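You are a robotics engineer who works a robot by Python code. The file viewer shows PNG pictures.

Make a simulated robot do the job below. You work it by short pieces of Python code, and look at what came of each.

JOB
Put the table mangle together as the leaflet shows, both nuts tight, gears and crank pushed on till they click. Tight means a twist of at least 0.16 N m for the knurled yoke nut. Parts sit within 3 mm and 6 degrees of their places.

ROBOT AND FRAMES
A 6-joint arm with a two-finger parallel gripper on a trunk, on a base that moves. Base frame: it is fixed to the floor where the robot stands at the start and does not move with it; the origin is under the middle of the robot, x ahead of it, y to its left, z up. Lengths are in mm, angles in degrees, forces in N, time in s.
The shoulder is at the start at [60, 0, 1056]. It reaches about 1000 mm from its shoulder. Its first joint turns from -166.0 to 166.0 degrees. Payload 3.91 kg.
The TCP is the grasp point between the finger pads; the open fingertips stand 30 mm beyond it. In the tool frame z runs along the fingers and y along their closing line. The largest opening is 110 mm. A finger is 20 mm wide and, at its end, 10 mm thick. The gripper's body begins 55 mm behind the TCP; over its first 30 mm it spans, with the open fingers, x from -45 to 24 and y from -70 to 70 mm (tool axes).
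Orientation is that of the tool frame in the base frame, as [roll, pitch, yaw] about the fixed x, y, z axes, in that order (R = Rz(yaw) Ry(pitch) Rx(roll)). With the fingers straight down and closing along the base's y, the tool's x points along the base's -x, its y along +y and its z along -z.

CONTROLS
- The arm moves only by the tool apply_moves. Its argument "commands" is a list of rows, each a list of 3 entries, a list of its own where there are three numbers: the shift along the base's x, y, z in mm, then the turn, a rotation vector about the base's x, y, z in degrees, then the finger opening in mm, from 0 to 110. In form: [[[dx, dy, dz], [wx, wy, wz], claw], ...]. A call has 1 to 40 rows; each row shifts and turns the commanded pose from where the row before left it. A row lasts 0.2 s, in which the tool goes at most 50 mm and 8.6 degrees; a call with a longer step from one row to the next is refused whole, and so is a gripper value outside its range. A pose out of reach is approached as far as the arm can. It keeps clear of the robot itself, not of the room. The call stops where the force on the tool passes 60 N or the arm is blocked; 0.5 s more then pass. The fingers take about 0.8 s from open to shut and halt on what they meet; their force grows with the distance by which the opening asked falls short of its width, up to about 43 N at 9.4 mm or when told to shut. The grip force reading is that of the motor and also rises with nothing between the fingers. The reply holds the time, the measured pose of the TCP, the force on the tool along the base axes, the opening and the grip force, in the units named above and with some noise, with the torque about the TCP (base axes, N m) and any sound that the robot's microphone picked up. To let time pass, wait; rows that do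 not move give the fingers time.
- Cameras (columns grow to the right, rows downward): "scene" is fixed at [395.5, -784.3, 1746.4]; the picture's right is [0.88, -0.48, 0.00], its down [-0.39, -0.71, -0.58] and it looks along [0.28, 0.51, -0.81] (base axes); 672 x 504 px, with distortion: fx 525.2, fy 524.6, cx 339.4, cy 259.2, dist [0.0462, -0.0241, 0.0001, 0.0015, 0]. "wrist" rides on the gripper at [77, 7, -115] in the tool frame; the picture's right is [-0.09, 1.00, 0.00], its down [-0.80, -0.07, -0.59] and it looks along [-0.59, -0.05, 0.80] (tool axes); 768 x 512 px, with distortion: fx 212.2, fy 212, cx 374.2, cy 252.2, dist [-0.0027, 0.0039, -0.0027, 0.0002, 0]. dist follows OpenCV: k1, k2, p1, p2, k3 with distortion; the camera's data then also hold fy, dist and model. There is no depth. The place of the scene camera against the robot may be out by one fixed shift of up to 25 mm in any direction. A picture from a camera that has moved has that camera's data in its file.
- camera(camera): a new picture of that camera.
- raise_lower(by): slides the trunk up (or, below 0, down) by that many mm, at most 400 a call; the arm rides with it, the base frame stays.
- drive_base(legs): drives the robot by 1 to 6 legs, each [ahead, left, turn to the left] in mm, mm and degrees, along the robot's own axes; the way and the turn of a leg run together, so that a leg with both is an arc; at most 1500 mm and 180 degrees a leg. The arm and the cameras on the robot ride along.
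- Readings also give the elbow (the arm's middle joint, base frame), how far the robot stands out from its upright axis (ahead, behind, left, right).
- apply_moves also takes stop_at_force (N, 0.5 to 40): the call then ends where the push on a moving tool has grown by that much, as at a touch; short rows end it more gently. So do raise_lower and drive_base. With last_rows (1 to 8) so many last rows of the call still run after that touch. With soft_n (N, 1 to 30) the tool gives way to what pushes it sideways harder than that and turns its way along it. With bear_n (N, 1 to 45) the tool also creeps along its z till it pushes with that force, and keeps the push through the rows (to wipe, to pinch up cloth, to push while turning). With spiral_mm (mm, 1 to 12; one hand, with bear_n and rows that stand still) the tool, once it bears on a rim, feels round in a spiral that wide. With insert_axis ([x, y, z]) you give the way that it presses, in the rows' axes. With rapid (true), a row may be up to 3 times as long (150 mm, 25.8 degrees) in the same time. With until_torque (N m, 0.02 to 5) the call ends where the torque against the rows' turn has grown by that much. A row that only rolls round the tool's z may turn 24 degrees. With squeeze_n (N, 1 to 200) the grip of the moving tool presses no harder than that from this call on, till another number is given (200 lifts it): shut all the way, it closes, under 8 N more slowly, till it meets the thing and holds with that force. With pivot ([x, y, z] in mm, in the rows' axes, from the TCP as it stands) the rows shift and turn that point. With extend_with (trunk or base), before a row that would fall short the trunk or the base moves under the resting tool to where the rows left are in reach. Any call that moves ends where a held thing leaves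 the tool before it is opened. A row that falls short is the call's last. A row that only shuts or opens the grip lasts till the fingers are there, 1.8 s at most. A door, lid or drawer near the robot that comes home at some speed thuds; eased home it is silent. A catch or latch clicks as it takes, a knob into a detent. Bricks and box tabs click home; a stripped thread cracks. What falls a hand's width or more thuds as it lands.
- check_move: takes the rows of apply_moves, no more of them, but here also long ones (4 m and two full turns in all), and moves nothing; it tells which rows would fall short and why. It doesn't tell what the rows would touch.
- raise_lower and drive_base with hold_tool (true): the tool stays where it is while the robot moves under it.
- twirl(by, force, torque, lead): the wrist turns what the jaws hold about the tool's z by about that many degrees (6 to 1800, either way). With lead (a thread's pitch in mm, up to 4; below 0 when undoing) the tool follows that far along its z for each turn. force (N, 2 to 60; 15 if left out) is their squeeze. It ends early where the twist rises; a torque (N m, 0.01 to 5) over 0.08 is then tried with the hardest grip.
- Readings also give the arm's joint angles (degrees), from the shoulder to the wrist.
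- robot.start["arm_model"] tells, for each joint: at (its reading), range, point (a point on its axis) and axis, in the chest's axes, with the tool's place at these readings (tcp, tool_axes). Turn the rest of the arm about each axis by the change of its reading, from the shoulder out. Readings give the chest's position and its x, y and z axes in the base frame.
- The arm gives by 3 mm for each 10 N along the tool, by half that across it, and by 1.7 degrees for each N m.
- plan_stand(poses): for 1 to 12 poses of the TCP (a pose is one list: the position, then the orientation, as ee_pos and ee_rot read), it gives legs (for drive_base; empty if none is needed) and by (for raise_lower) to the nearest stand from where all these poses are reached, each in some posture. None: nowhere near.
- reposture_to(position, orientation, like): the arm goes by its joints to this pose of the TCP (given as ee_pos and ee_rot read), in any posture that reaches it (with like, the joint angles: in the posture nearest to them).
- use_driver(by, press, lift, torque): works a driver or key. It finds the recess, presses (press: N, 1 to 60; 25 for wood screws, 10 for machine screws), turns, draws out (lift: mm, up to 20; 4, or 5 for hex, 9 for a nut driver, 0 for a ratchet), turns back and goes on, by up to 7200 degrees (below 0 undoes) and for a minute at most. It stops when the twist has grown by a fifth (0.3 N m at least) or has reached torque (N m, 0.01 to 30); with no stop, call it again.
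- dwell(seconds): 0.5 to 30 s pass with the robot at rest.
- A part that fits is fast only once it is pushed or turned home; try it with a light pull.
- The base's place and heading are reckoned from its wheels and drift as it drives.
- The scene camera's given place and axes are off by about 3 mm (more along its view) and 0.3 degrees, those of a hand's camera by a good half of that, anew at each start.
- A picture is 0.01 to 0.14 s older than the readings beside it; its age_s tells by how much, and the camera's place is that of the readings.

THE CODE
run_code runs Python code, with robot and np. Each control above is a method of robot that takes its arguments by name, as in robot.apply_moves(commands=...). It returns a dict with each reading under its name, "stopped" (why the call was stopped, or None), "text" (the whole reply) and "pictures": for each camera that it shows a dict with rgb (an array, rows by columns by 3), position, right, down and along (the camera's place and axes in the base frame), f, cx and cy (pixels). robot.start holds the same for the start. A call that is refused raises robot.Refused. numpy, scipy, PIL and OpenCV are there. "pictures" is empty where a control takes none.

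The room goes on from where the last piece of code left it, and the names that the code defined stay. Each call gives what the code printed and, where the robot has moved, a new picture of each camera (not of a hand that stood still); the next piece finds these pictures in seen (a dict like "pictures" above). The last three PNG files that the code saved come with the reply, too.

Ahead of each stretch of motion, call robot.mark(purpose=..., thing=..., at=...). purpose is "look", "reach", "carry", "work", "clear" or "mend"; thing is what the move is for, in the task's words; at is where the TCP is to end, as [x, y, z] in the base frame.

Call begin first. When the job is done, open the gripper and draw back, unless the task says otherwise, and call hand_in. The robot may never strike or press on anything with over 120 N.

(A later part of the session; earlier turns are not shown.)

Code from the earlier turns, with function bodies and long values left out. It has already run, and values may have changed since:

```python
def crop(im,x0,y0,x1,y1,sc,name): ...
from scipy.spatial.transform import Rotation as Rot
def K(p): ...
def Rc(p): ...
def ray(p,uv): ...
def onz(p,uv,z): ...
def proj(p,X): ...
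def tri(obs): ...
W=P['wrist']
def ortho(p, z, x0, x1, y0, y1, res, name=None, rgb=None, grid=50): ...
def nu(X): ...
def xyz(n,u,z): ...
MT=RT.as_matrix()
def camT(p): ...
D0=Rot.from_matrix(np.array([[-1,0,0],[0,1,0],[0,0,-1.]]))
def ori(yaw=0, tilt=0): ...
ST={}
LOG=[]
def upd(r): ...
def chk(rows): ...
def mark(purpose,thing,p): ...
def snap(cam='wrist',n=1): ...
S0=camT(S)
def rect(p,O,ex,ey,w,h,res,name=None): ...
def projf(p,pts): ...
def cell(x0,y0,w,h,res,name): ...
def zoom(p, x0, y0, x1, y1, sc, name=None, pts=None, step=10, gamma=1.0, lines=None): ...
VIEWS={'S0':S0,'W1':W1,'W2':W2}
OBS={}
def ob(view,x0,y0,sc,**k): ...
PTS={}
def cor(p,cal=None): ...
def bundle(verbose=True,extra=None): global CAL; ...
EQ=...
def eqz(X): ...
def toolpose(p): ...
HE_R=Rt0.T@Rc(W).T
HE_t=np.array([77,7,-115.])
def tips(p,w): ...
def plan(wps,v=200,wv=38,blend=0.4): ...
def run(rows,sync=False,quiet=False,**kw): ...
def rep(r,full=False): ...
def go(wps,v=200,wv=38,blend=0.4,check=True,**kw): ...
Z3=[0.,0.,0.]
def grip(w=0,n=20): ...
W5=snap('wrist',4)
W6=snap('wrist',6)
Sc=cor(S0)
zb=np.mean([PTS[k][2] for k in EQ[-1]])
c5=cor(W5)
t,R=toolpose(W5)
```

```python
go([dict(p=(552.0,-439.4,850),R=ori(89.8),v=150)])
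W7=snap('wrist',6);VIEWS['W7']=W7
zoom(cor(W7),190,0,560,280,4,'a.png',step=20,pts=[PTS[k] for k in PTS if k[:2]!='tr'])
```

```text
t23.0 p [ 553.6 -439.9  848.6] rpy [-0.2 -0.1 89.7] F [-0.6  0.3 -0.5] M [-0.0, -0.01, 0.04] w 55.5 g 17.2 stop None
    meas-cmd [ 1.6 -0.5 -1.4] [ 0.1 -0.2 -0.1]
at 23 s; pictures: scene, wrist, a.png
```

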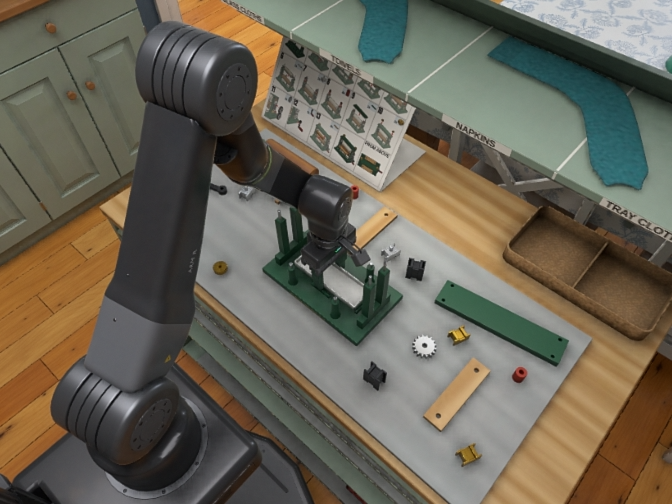

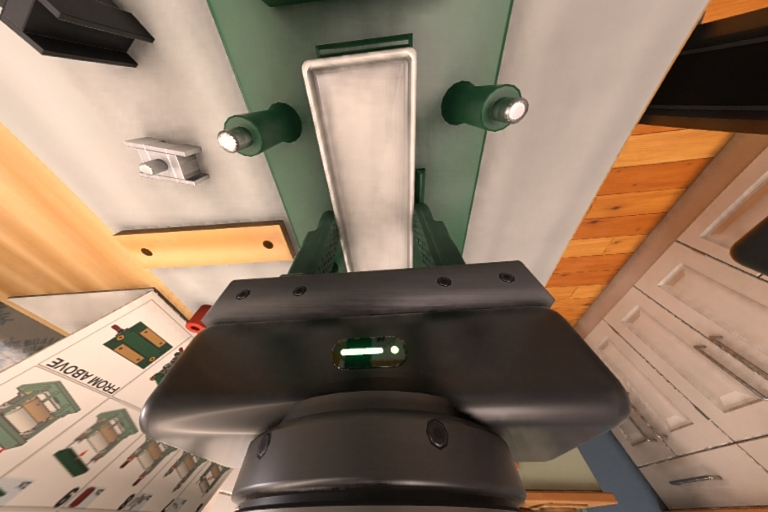

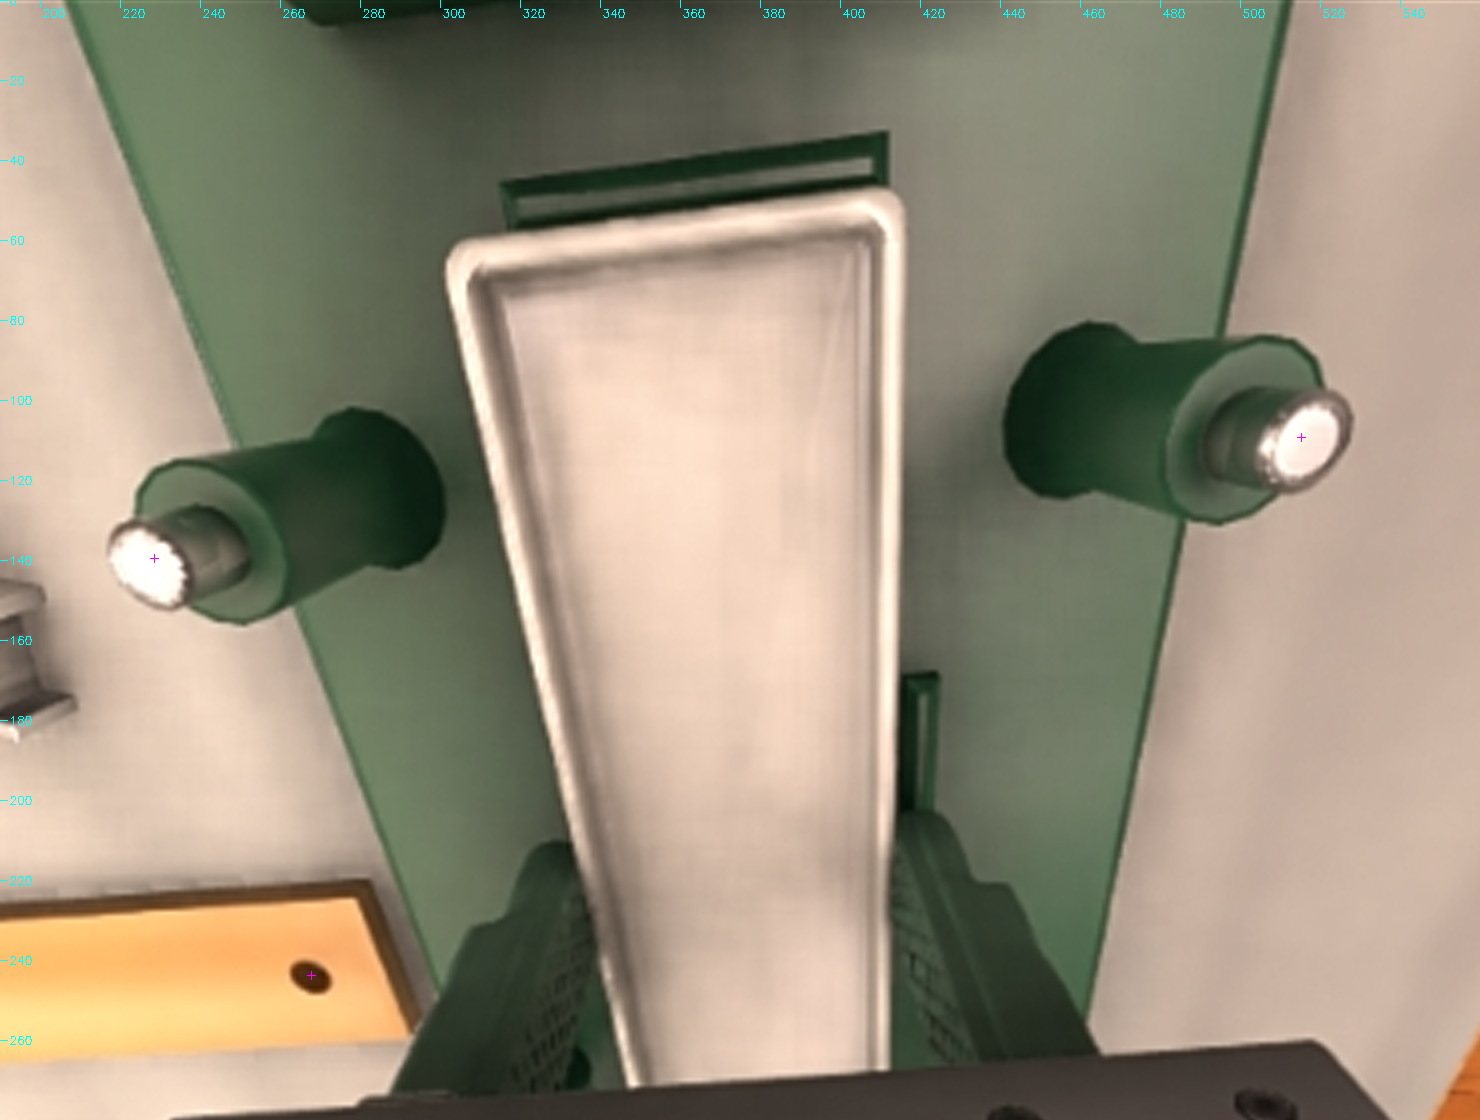

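```python
ob('W7',190,0,4,pegFR=(1304,440),pegBR=(149,565),b1F=(311,977))
OBS['b1B']['W7']=(147,252.3);
zoom(W7,110,120,230,270,7,'b.png')
OBS['b1B'].pop('W7')
bundle(False,extra=eqz)
def tool_c(p):
    # tool pose consistent with the fitted view
    if 'dv' not in p: return toolpose(p)
    q=dict(p);R=Rc(p).T
    q['position']=p['position']+p['dv'][:3];q['right'],q['down'],q['along']=(R@Rot.from_rotvec(p['dv'][3:],degrees=True).as_matrix()).T
    return toolpose(q)
t,R=tool_c(W7);print(t,toolpose(W7)[0],PTS['pegFR'],PTS['pegBR'])
mid=(PTS['pegFR']+PTS['pegBR'])/2+[0,60,0]
tc=t+R@np.array([8,-0.4,0]);print('tray c',tc,'seat',mid)
d=mid-tc;d[2]=-16
r=go([dict(d=(d[0],d[1],-3),v=20),dict(d=(0,0,-12),v=12)],blend=0.2,stop_at_force=4)
```

```text
CAL [-0.07, 10.87, -1.22, -0.3, 0.14, -0.03, -0.69, 1.31, -1.27, -0.18, 0.05, -0.02]
[ 555.2 -439.6  849.1] [ 555.1 -439.6  849.3] [ 498.2 -506.9  874.1] [ 606.4 -506.9  874.1]
tray c [ 555.5 -447.6  849.1] seat [ 552.3 -446.9  874.1]
t24.3 p [ 550.1 -438.5  846.2] rpy [-0.2 -0.1 89.7] F [ 0.6 -0.6 -0.7] M [-0.05, -0.03, -0.03] w 55.5 g 17.4 stop stopped in row 4: the force on the tool changed by as much as was asked; the commanded pose now lies on the row's line, as far along as the tool got
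    stopped in row 4: the force on the tool changed by as much as was asked; the commanded pose now lies on the row's line, as far along as the tool got
    meas-cmd [ 0.7  0.4 11.7] [ 0.1 -0.1 -0.1]
at 24 s; pictures: scene, wrist, b.png
```

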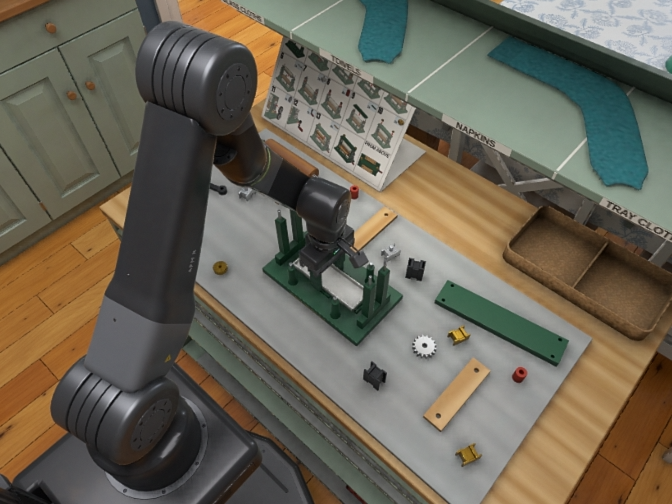

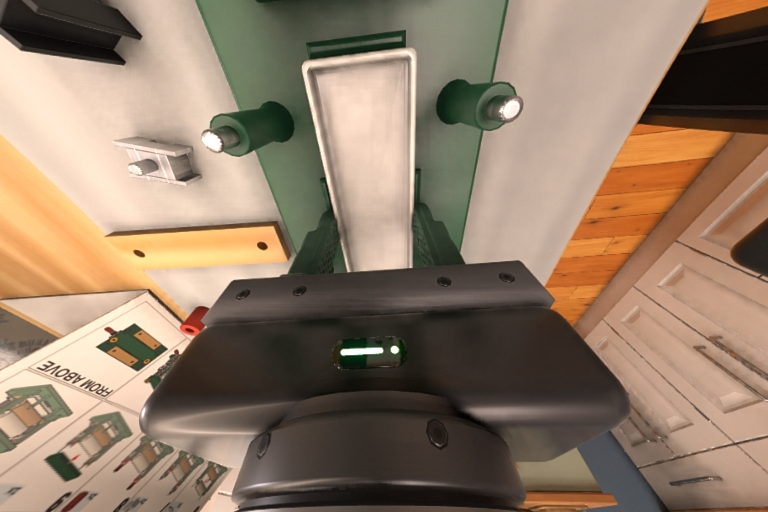

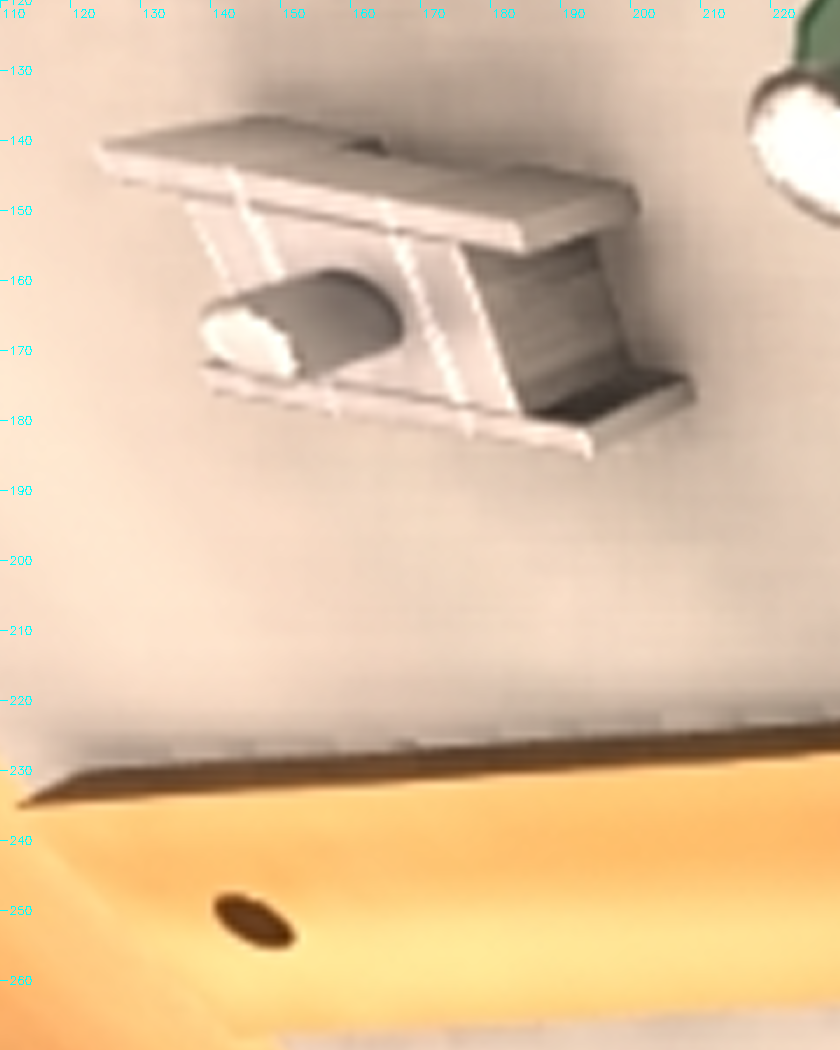

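```python
W8=snap('wrist',6);VIEWS['W8']=W8
zoom(cor(W8),190,0,560,280,4,'a.png',step=20,pts=[PTS[k] for k in PTS if k[:2]!='tr'])
zoom(cor(W8),300,160,450,250,9,'b.png',gamma=.7)
S3=snap('scene',6);zoom(S3,290,230,390,330,10,'c.png')
print(toolpose(W8)[0],ST['p'])
```

```text
[ 550.6 -439.   845.7] [ 550.1 -438.5  846.2]
at 24 s; pictures: a.png, b.png, c.png
```

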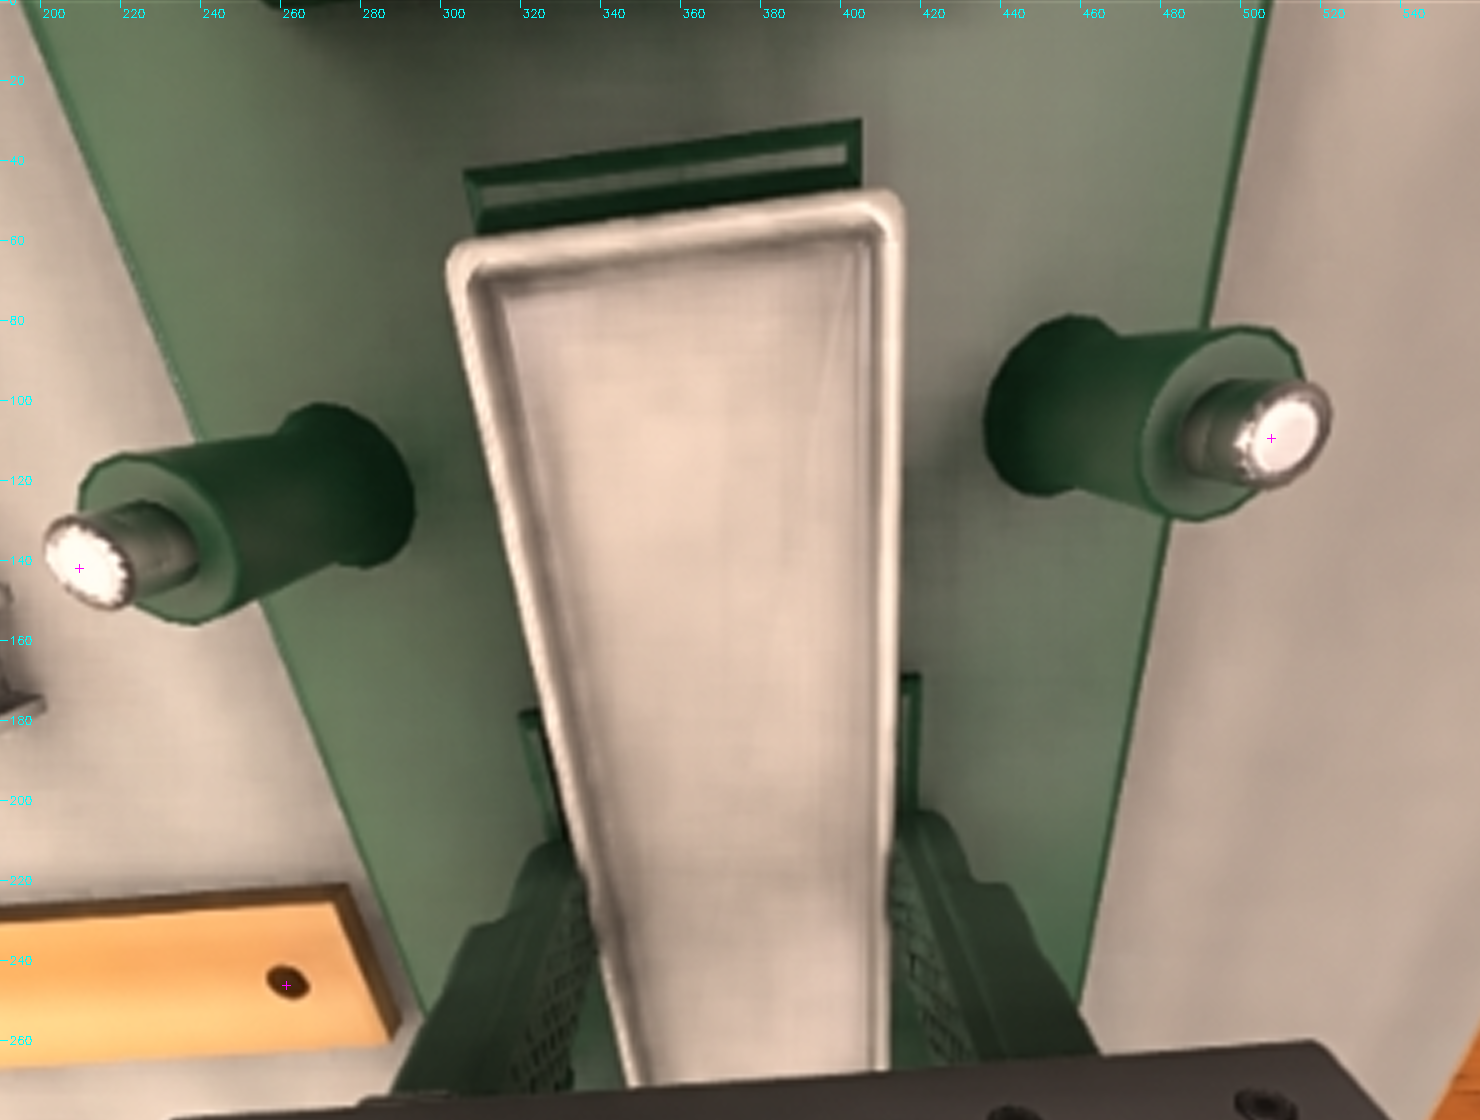

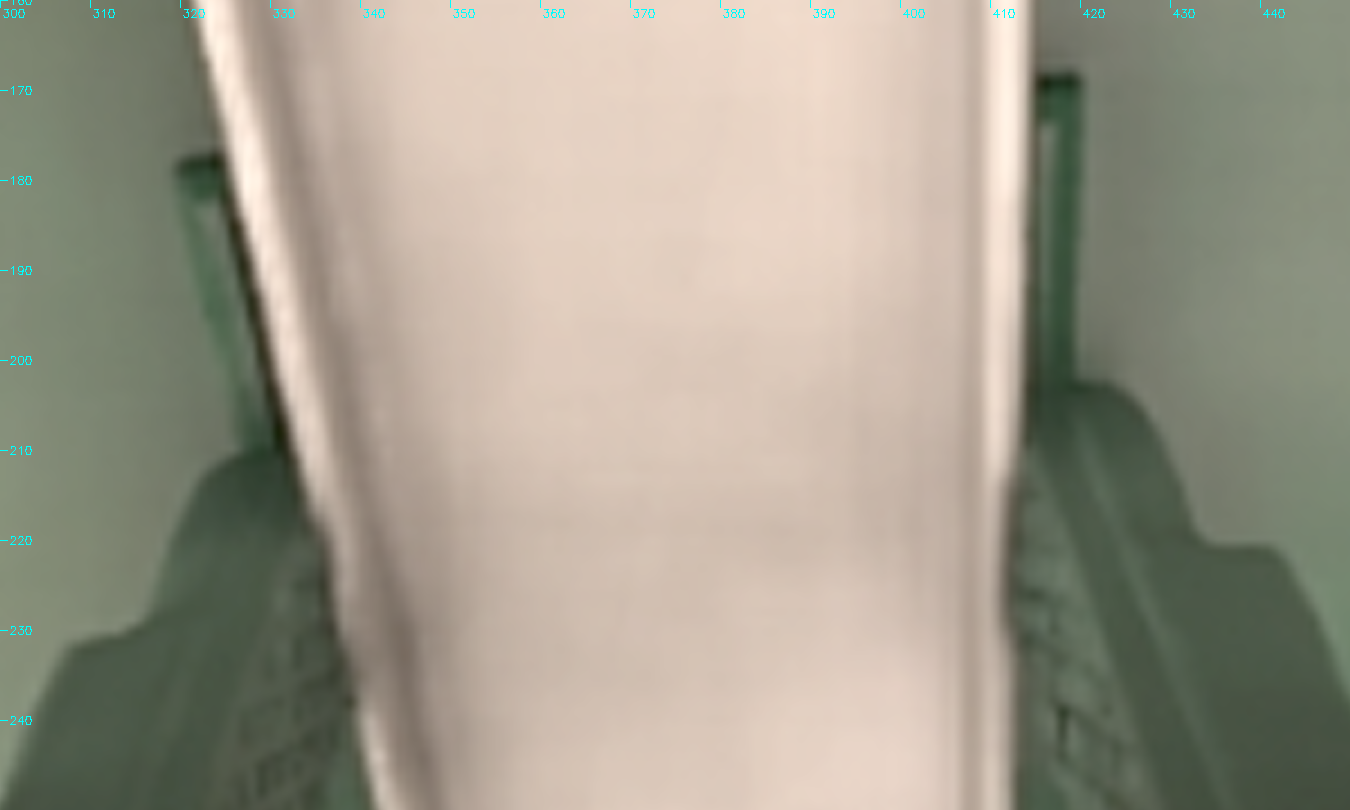

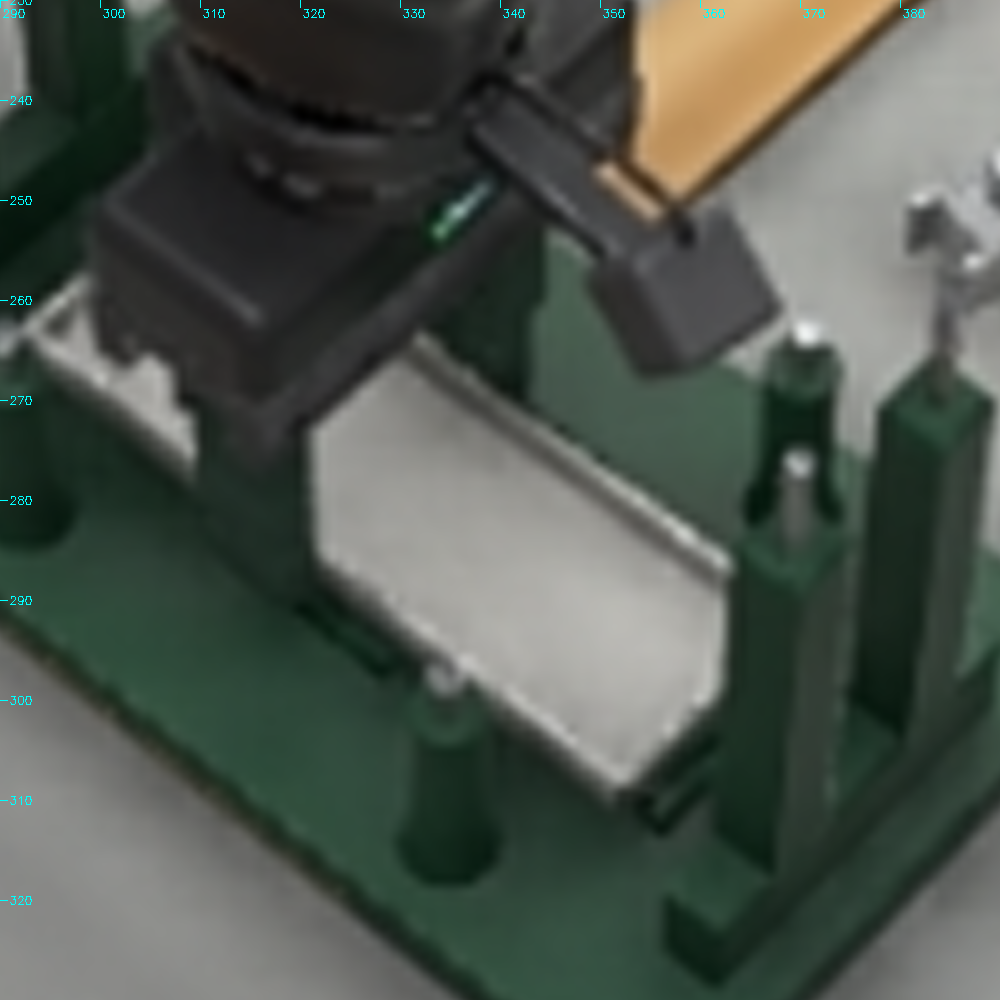

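```python
ob('W8',190,0,4,pegFR=(1281,433),pegBR=(87,562),b1F=(288,982),ribRB=(464,171),ribRF=(862,118))
ob('W7',190,0,4,ribRB=(500,183),ribRF=(889,131))
ob('W7',110,120,7,cap2=(250,343),b1B=(255,921))
a=OBS.pop('ribRB');b=OBS.pop('ribRF')
bundle(False,extra=eqz)
def camtool(p=None):
    # the wrist camera in the tool frame
    q=dict(W if p is None else p);q.pop('dv',None);q.pop('cor',None);q['position']=HE_t.copy();q['right'],q['down'],q['along']=HE_R.T
    return cor(q)
ct=camtool()
print(tool_c(W8)[0],tool_c(W7)[0],W8['dv'],W7['dv'])
for z in (30,34,38):
    print(z,[onz(ct,uv,z) for uv in (a['W8'],b['W8'],(300+176/9,160+162/9),(300+1081/9,160+73/9))])
print([onz(ct,uv,22) for uv in ((220+322/4,243/4),(220+786/4,185/4))])
```

```text
CAL [-0.58, 10.69, -1.02, -0.3, 0.15, 0.0, -0.75, 1.25, -1.33, -0.18, 0.03, 0.01]
[ 551.2 -438.8  845.8] [ 555.  -439.8  849.1] [ 0.5  0.2  0.1 -0.   0.  -0. ] [-0.3 -0.2 -0.2  0.  -0.   0. ]
30 [array([ 99.6, -25.6,  30. ]), array([99.9, 23.6, 30. ]), array([ 34.2, -34.9,  30. ]), array([34.7, 33.3, 30. ])]
34 [array([100.2, -26.4,  34. ]), array([100.5,  24. ,  34. ]), array([ 33.1, -36. ,  34. ]), array([33.6, 34.1, 34. ])]
38 [array([100.8, -27.3,  38. ]), array([101.1,  24.5,  38. ]), array([ 31.9, -37.1,  38. ]), array([32.4, 34.8, 38. ])]
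[array([ 92.5, -28.3,  22. ]), array([92.7, 27.8, 22. ])]
at 24 s; pictures: none, as the robot has not moved
```

```python
go([dict(d=(0.7,-0.6,-1.8),v=10)],blend=0.1)
mark('clear','drip tray',(551,-439,1030))
run([[Z3,Z3,68.]])
go([dict(p=(551,-439,1000),R=ori(88)),dict(p=(548,-460,1040),R=ori(60)),])
W9=snap('wrist',6);VIEWS['W9']=W9
S4=snap('scene',8)
zoom(cor(W9),160,0,560,280,3.8,'a.png',step=20,pts=[PTS[k] for k in PTS if k[:2]!='tr'])
zoom(S4,255,190,415,350,7,'b.png')
```

```text
t24.9 p [ 550.2 -438.4  846.1] rpy [ 0.1 -0.1 89.7] F [-0.6 -0.3  0.8] M [-0.01, 0.04, 0.0] w 55.5 g 16.6 stop None
    meas-cmd [-0.6  0.7  1.7] [0.  0.3 0. ]
t25.9 p [ 551.5 -438.3  845.4] rpy [ 0.   0.  89.8] F [-0.1  0.8  1.8] M [0.02, 0.08, -0.04] w 67.9 g 1.0 stop None
    mean force: [-1.92, -0.59, 3.4]
    meas-cmd [0.9 0.5 0.4] [-0.1  0.1  0.1]
t28.3 p [ 547.7 -459.  1039.5] rpy [-0.1 -0.3 59.9] F [ 0.5 -0.9  0. ] M [0.02, -0.02, 0.01] w 67.8 g 0.2 stop None
    meas-cmd [-0.3  1.  -0.5] [ 0.2 -0.2 -0.1]
at 28 s; pictures: scene, wrist, a.png, b.png
```

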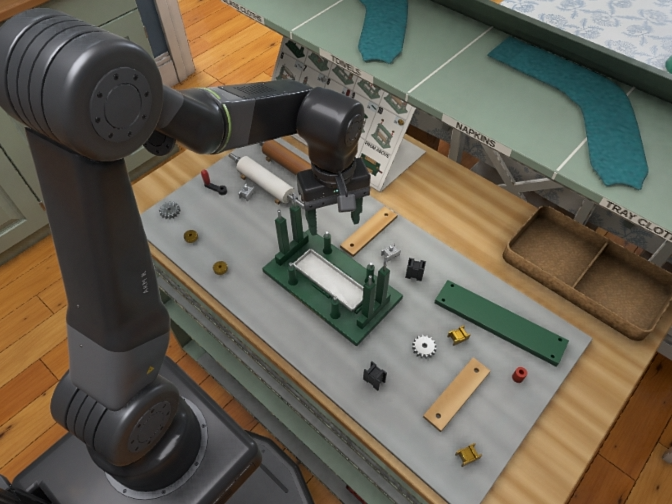

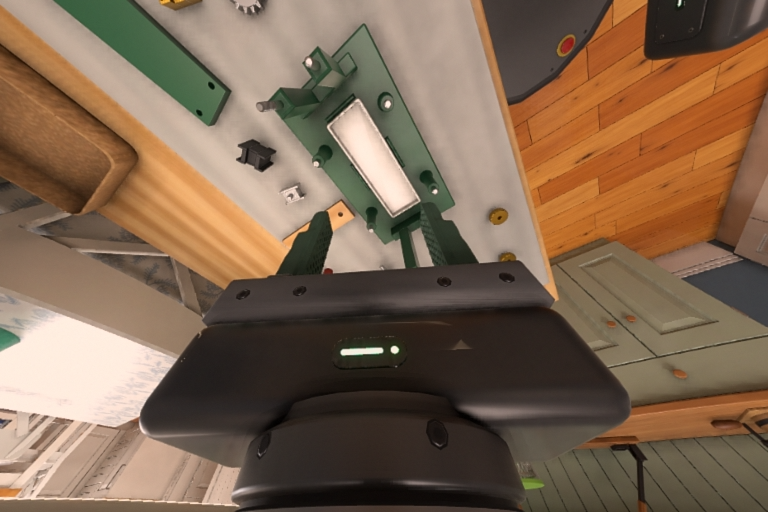

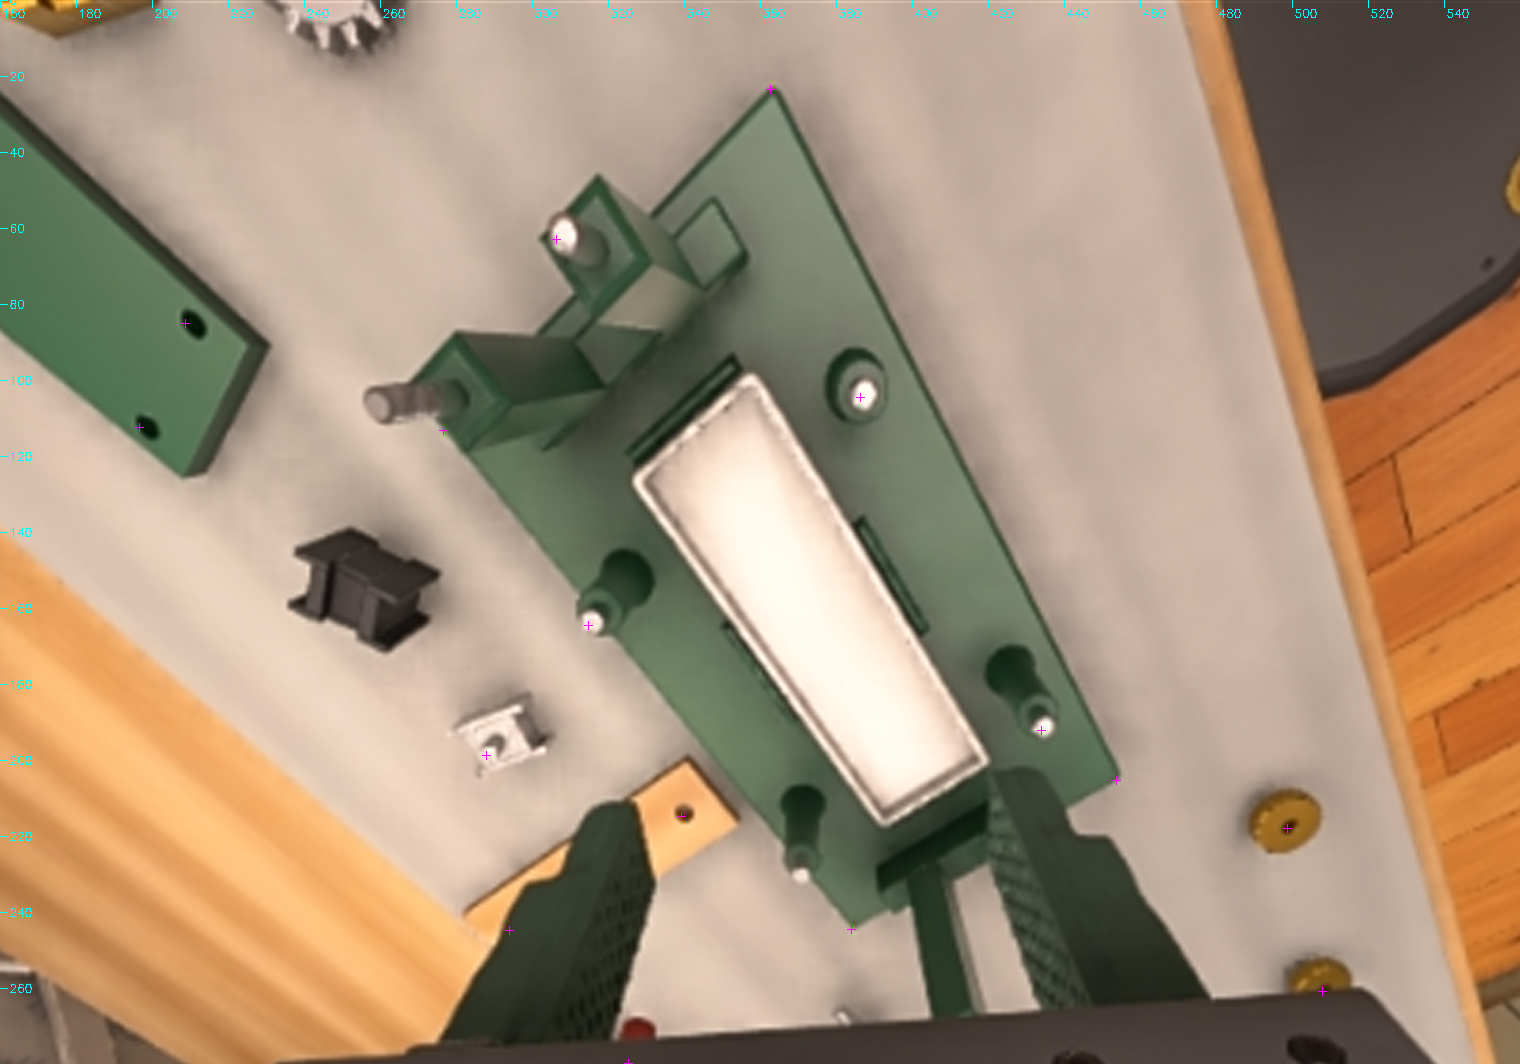

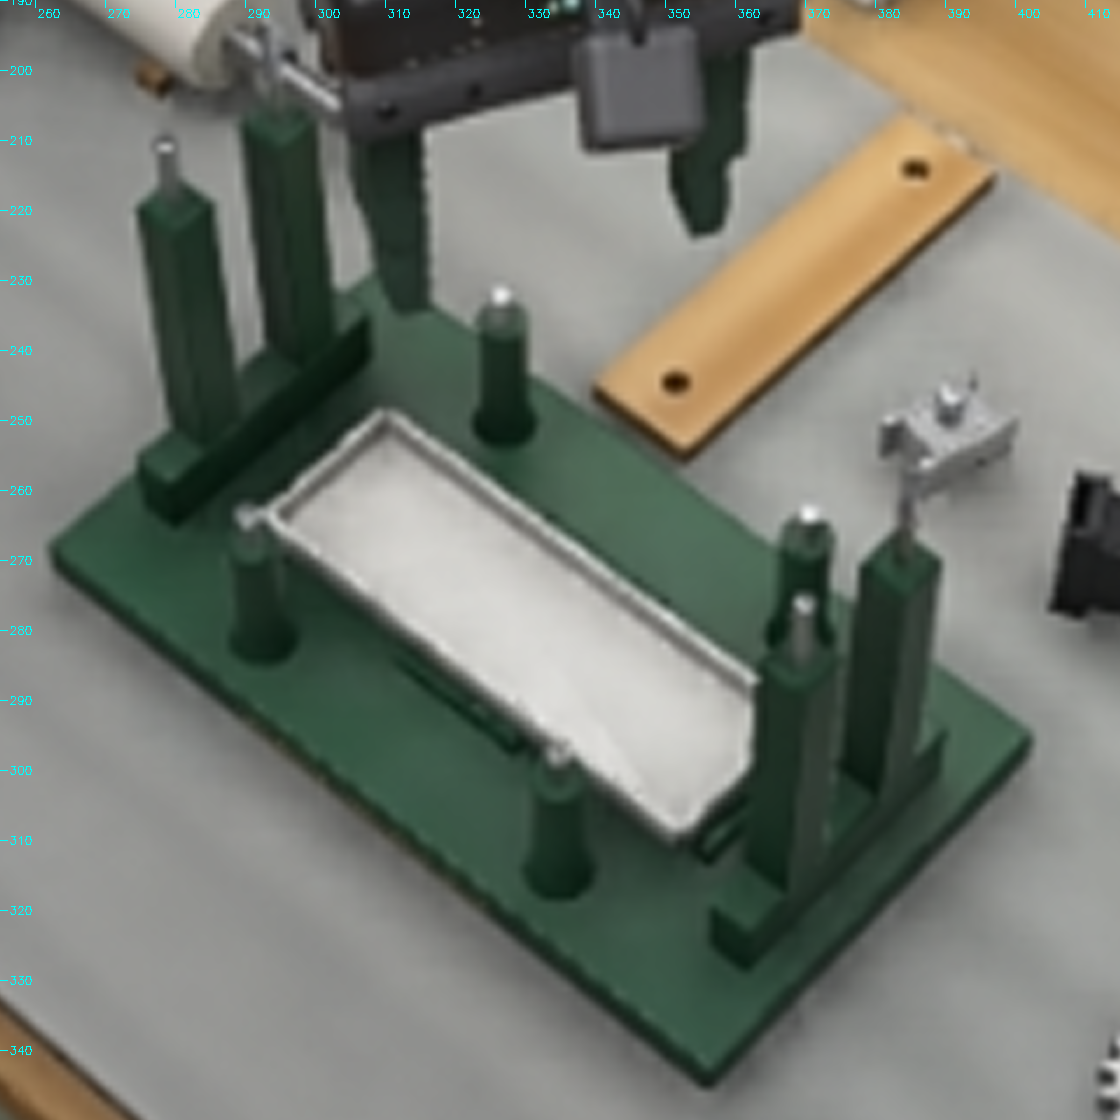

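```python
ob('W9',160,0,3.8,pinFR=(562,233),studBR=(379,404),pegFR=(864,394),pegFL=(1044,726),pegBR=(592,622),pegBL=(800,875),baseFR=(775,86),baseFL=(1121,775),baseBL=(853,927),yFL=(193,324),yBL=(147,427),b1F=(684,813),nut2=(1289,826),cap2=(489,752))
bundle(extra=eqz)
zoom(cor(W9),245,35,365,135,11,'a.png',gamma=.8)
zoom(cor(W6),300,0,430,65,10,'b.png',gamma=.8)
zoom(cor(S4),355,310,490,470,8,'c.png',gamma=.7)
```

```text
CAL [-0.38, 10.84, -3.26, -0.23, 0.12, 0.04, -0.69, 1.95, -1.39, -0.18, -0.0, 0.06]
pinFR [ 530.5 -561.8  967.7] {'W1': 0.2, 'S0': 0.1, 'W9': 0.0}
studBR [ 571.7 -561.5  982.7] {'W1': 0.1, 'W9': 0.0}
pegFR [ 497.7 -506.4  874.3] {'W1': 0.6, 'S0': 0.3, 'W6': 0.4, 'W7': 0.0, 'W8': 0.1, 'W9': 0.0}
pegFL [ 498.2 -386.8  874.4] {'W1': 0.1, 'S0': 0.3, 'W9': 0.1}
pegBR [ 606.  -506.7  874.3] {'W1': 0.3, 'S0': 0.2, 'W7': 0.2, 'W8': 0.1, 'W9': 0.1}
baseFR [ 477.6 -580.3  808.7] {'W1': 0.3, 'S0': 0.3, 'W6': 0.2, 'W9': 0.2}
baseFL [ 478.6 -312.8  808.6] {'W1': 0.5, 'S0': 0.2, 'W9': 0.5}
baseBL [ 626.1 -313.5  808.7] {'W1': 0.2, 'S0': 0.1, 'W9': 0.1}
yFL [ 671.8 -649.4  809. ] {'W1': 0.3, 'S0': 0.3, 'W9': 0.2}
yBL [ 713.3 -643.1  809. ] {'W1': 0.1, 'S0': 0.3, 'W9': 0.2}
yFR [ 706.6 -877.4  809.1] {'W1': 0.2, 'S0': 0.1}
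b2B [ 589.  -784.4  802.8] {'W1': 0.3, 'S0': 0.1}
gear2 [ 564.4 -681.4  805.1] {'W1': 0.1, 'S0': 0.1}
nut2 [ 421.5 -240.8  808.2] {'W1': 0.1, 'S0': 0.2, 'W3': 0.3, 'W4': 0.1, 'W5': 0.1, 'W9': 0.2}
nut1 [ 434.6 -125.3  808.1] {'W1': 0.2, 'S0': 0.2}
gear1 [452.6 -24.9 805.1] {'W1': 0.1, 'S0': 0.2}
matFL [368.7  23.7 786.7] {'W1': 0.1, 'S0': 0.2}
crank [577.6 -67.9 804. ] {'W1': 0.1, 'S0': 0.2, 'W3': 0.1}
trFR [ 511.5 -282.8  805.2] {'W1': 0.4, 'S0': 0.2, 'W3': 0.3, 'W4': 0.2}
trFL [ 503.6 -113.8  805.1] {'W1': 0.2, 'S0': 0.2, 'W3': 0.2}
trBL [ 558.7 -111.6  805.2] {'W1': 0.2, 'S0': 0.2, 'W3': 0.1}
trBR [ 566.8 -280.2  805.1] {'W1': 0.6, 'W3': 0.2, 'W4': 0.2}
pegBL [ 606.3 -387.   874.3] {'S0': 0.2, 'W9': 0.1}
baseBR [ 625.1 -581.1  808.6] {'S0': 0.2, 'W6': 0.1}
b1F [ 658.  -413.2  802.8] {'S0': 0.1, 'W6': 0.2, 'W7': 0.1, 'W8': 0.2, 'W9': 0.1}
b1B [ 777.8 -415.   802.8] {'S0': 0.2, 'W2': 0.0, 'W6': 0.1, 'W7': 0.1}
red1 [ 779.  -316.3  820.2] {'S0': 0.1, 'W2': 0.1, 'W3': 0.1, 'W6': 0.1}
cap2 [ 698.4 -490.7  824.4] {'W6': 0.1, 'S0': 0.2, 'W7': 0.1, 'W9': 0.2}
{'W1': [0.07, -0.17, -0.14, 0.03, 0.1, 0.03], 'W2': [-0.2, 0.1, -0.21, 0.03, -0.01, 0.02], 'W3': [0.1, 0.48, 0.84, -0.07, -0.05, -0.0], 'W4': [0.07, -0.1, -0.35, 0.01, 0.0, -0.02], 'W5': [0.14, -0.39, -0.18, 0.02, -0.0, -0.02], 'W6': [-0.63, -0.07, -0.07, -0.01, 0.07, 0.02], 'W7': [-0.47, -0.14, -0.25, 0.01, -0.04, 0.03], 'W8': [0.33, 0.21, 0.05, -0.02, 0.01, -0.03], 'W9': [0.52, 0.09, 0.55, -0.05, -0.07, -0.01]}
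at 28 s; pictures: a.png, b.png, c.png
```

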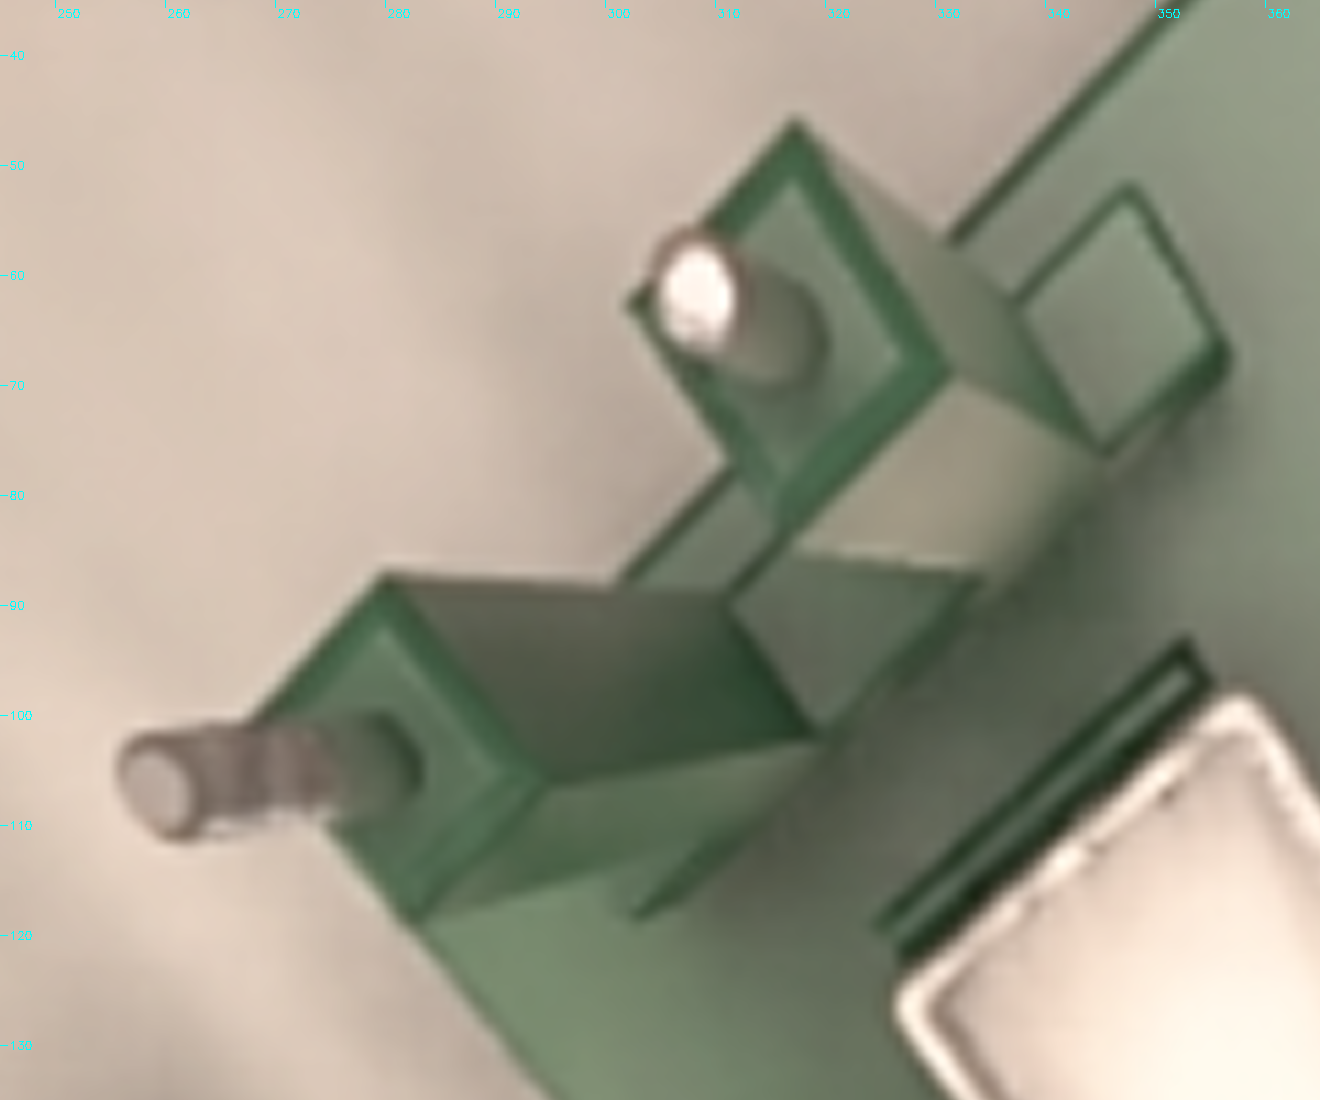

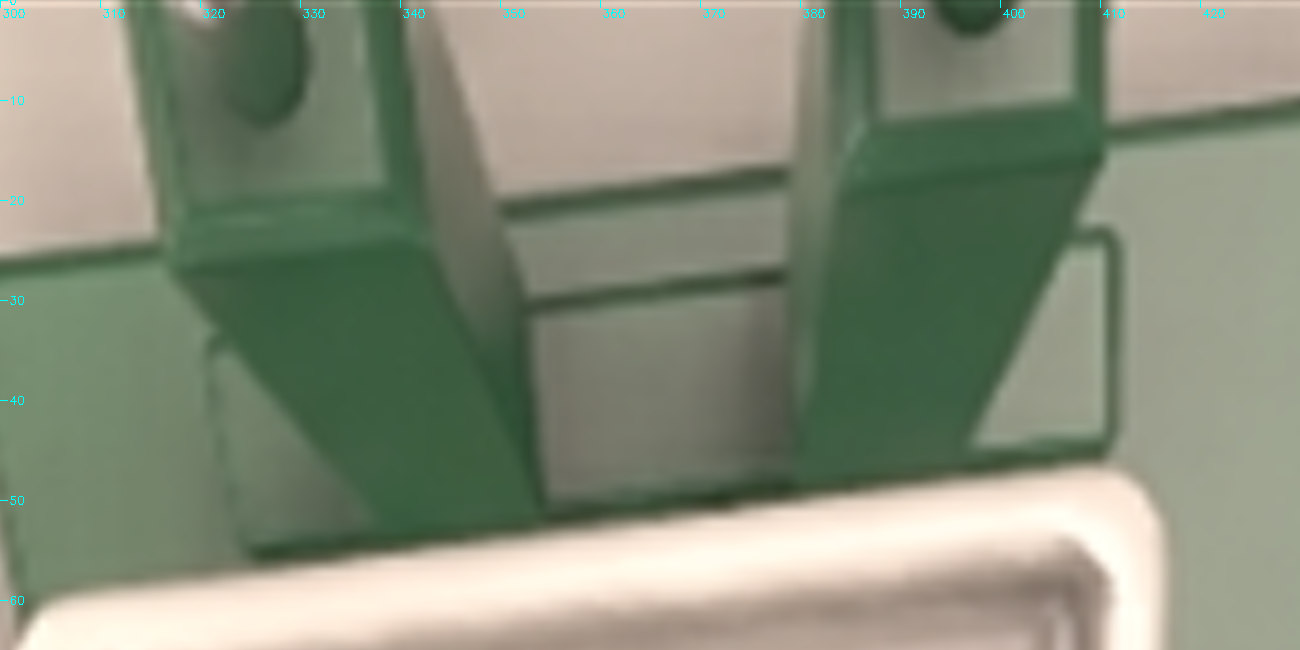

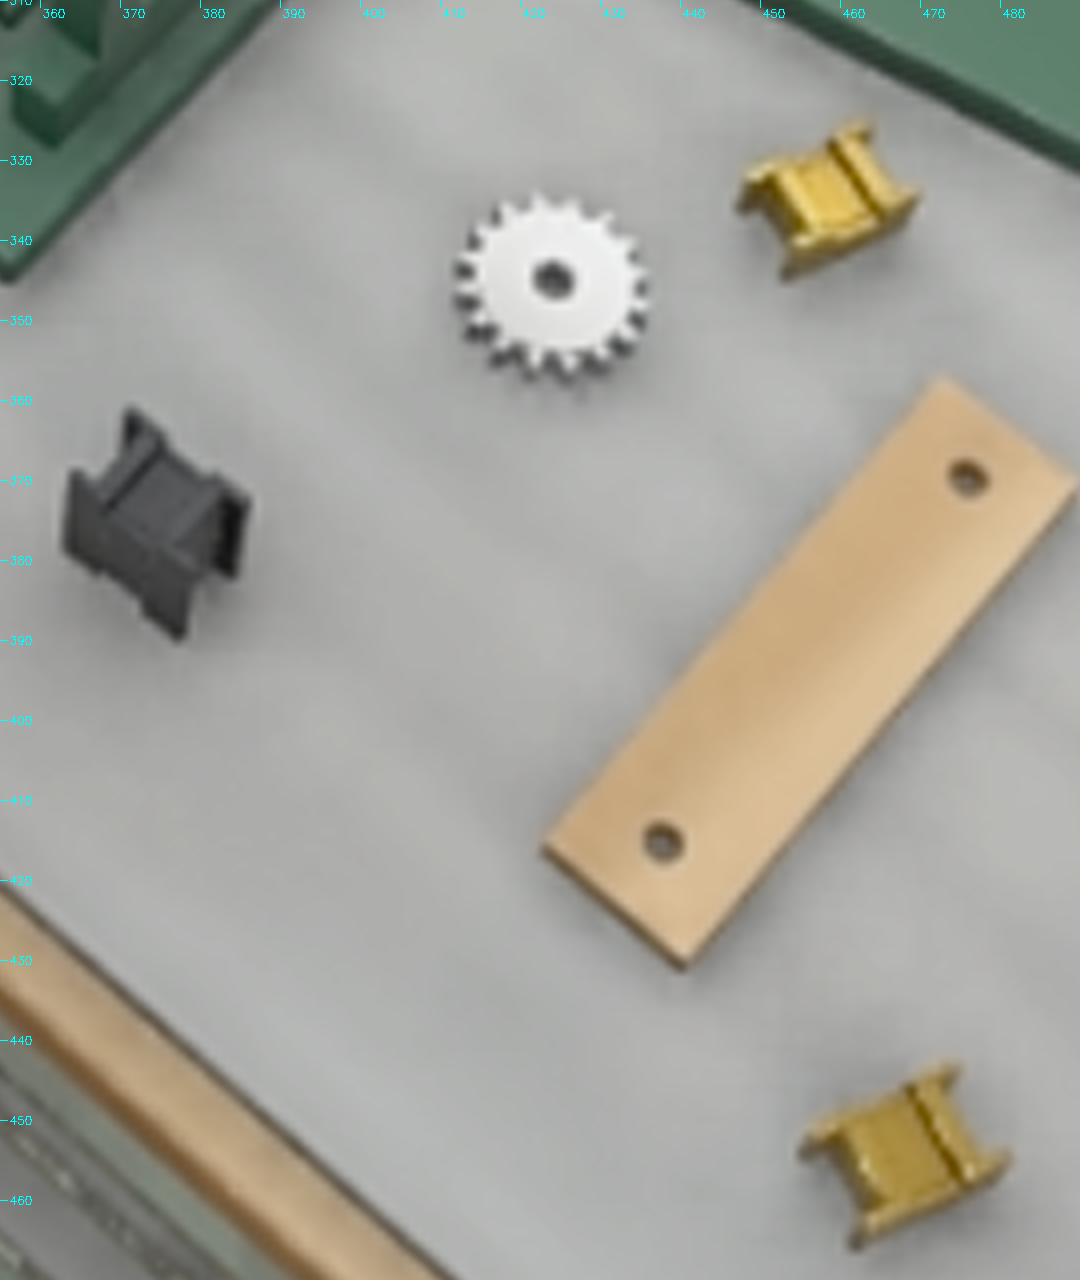

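```python
ob('W9',245,35,11,pF_fi=(953,374),pF_bi=(785,527),pB_fi=(545,780),pB_bi=(414,922),sill_i=(820,738),sill_o=(730,597))
ob('W6',300,0,10,pF_fi=(1105,157),pF_bi=(843,183),pB_fi=(432,237),pB_bi=(168,268),sill_i=(545,507),sill_o=(528,303))
EQ.append(['pF_fi','pF_bi','pB_fi','pB_bi']);EQ.append(['sill_i','sill_o'])
bundle(False,extra=eqz)
for k in EQ[-2]+EQ[-1]+['pinFR','studBR']:print(k,PTS[k])
c9=cor(W9);zt=PTS['pF_fi'][2]
for uv in ((797,118),(627,302),(383,573),(793,178),(908,356)): print(onz(c9,(245+uv[0]/11,35+uv[1]/11),zt))
print('pin base',onz(c9,(245+778/11,35+335/11),zt+3))
zoom(cor(W9),225,130,315,210,12,'a.png',gamma=.5)
zoom(cor(W6),195,10,285,95,12,'b.png',gamma=.5)
zoom(cor(W8),0,0,150,80,9,'c.png',gamma=.5)
```

```text
CAL [-0.68, 10.79, -3.26, -0.22, 0.13, 0.03, -0.62, 1.78, -1.4, -0.2, -0.02, 0.05]
pF_fi [ 522.4 -553.8  939.6]
pF_bi [ 538.2 -554.3  939.6]
pB_fi [ 563.7 -554.1  939.6]
pB_bi [ 580.  -554.1  939.6]
sill_i [ 564.1 -554.1  837.8]
sill_o [ 563.6 -568.4  837.8]
pinFR [ 530.4 -561.8  967.7]
studBR [ 571.6 -561.6  982.7]
[ 522.4 -569.4  939.6]
[ 538.5 -569.6  939.6]
[ 564.2 -569.6  939.6]
[ 524.6 -567.5  939.6]
[ 524.5 -556.3  939.6]
pin base [ 530.8 -561.8  942.6]
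at 28 s; pictures: a.png, b.png, c.png
```

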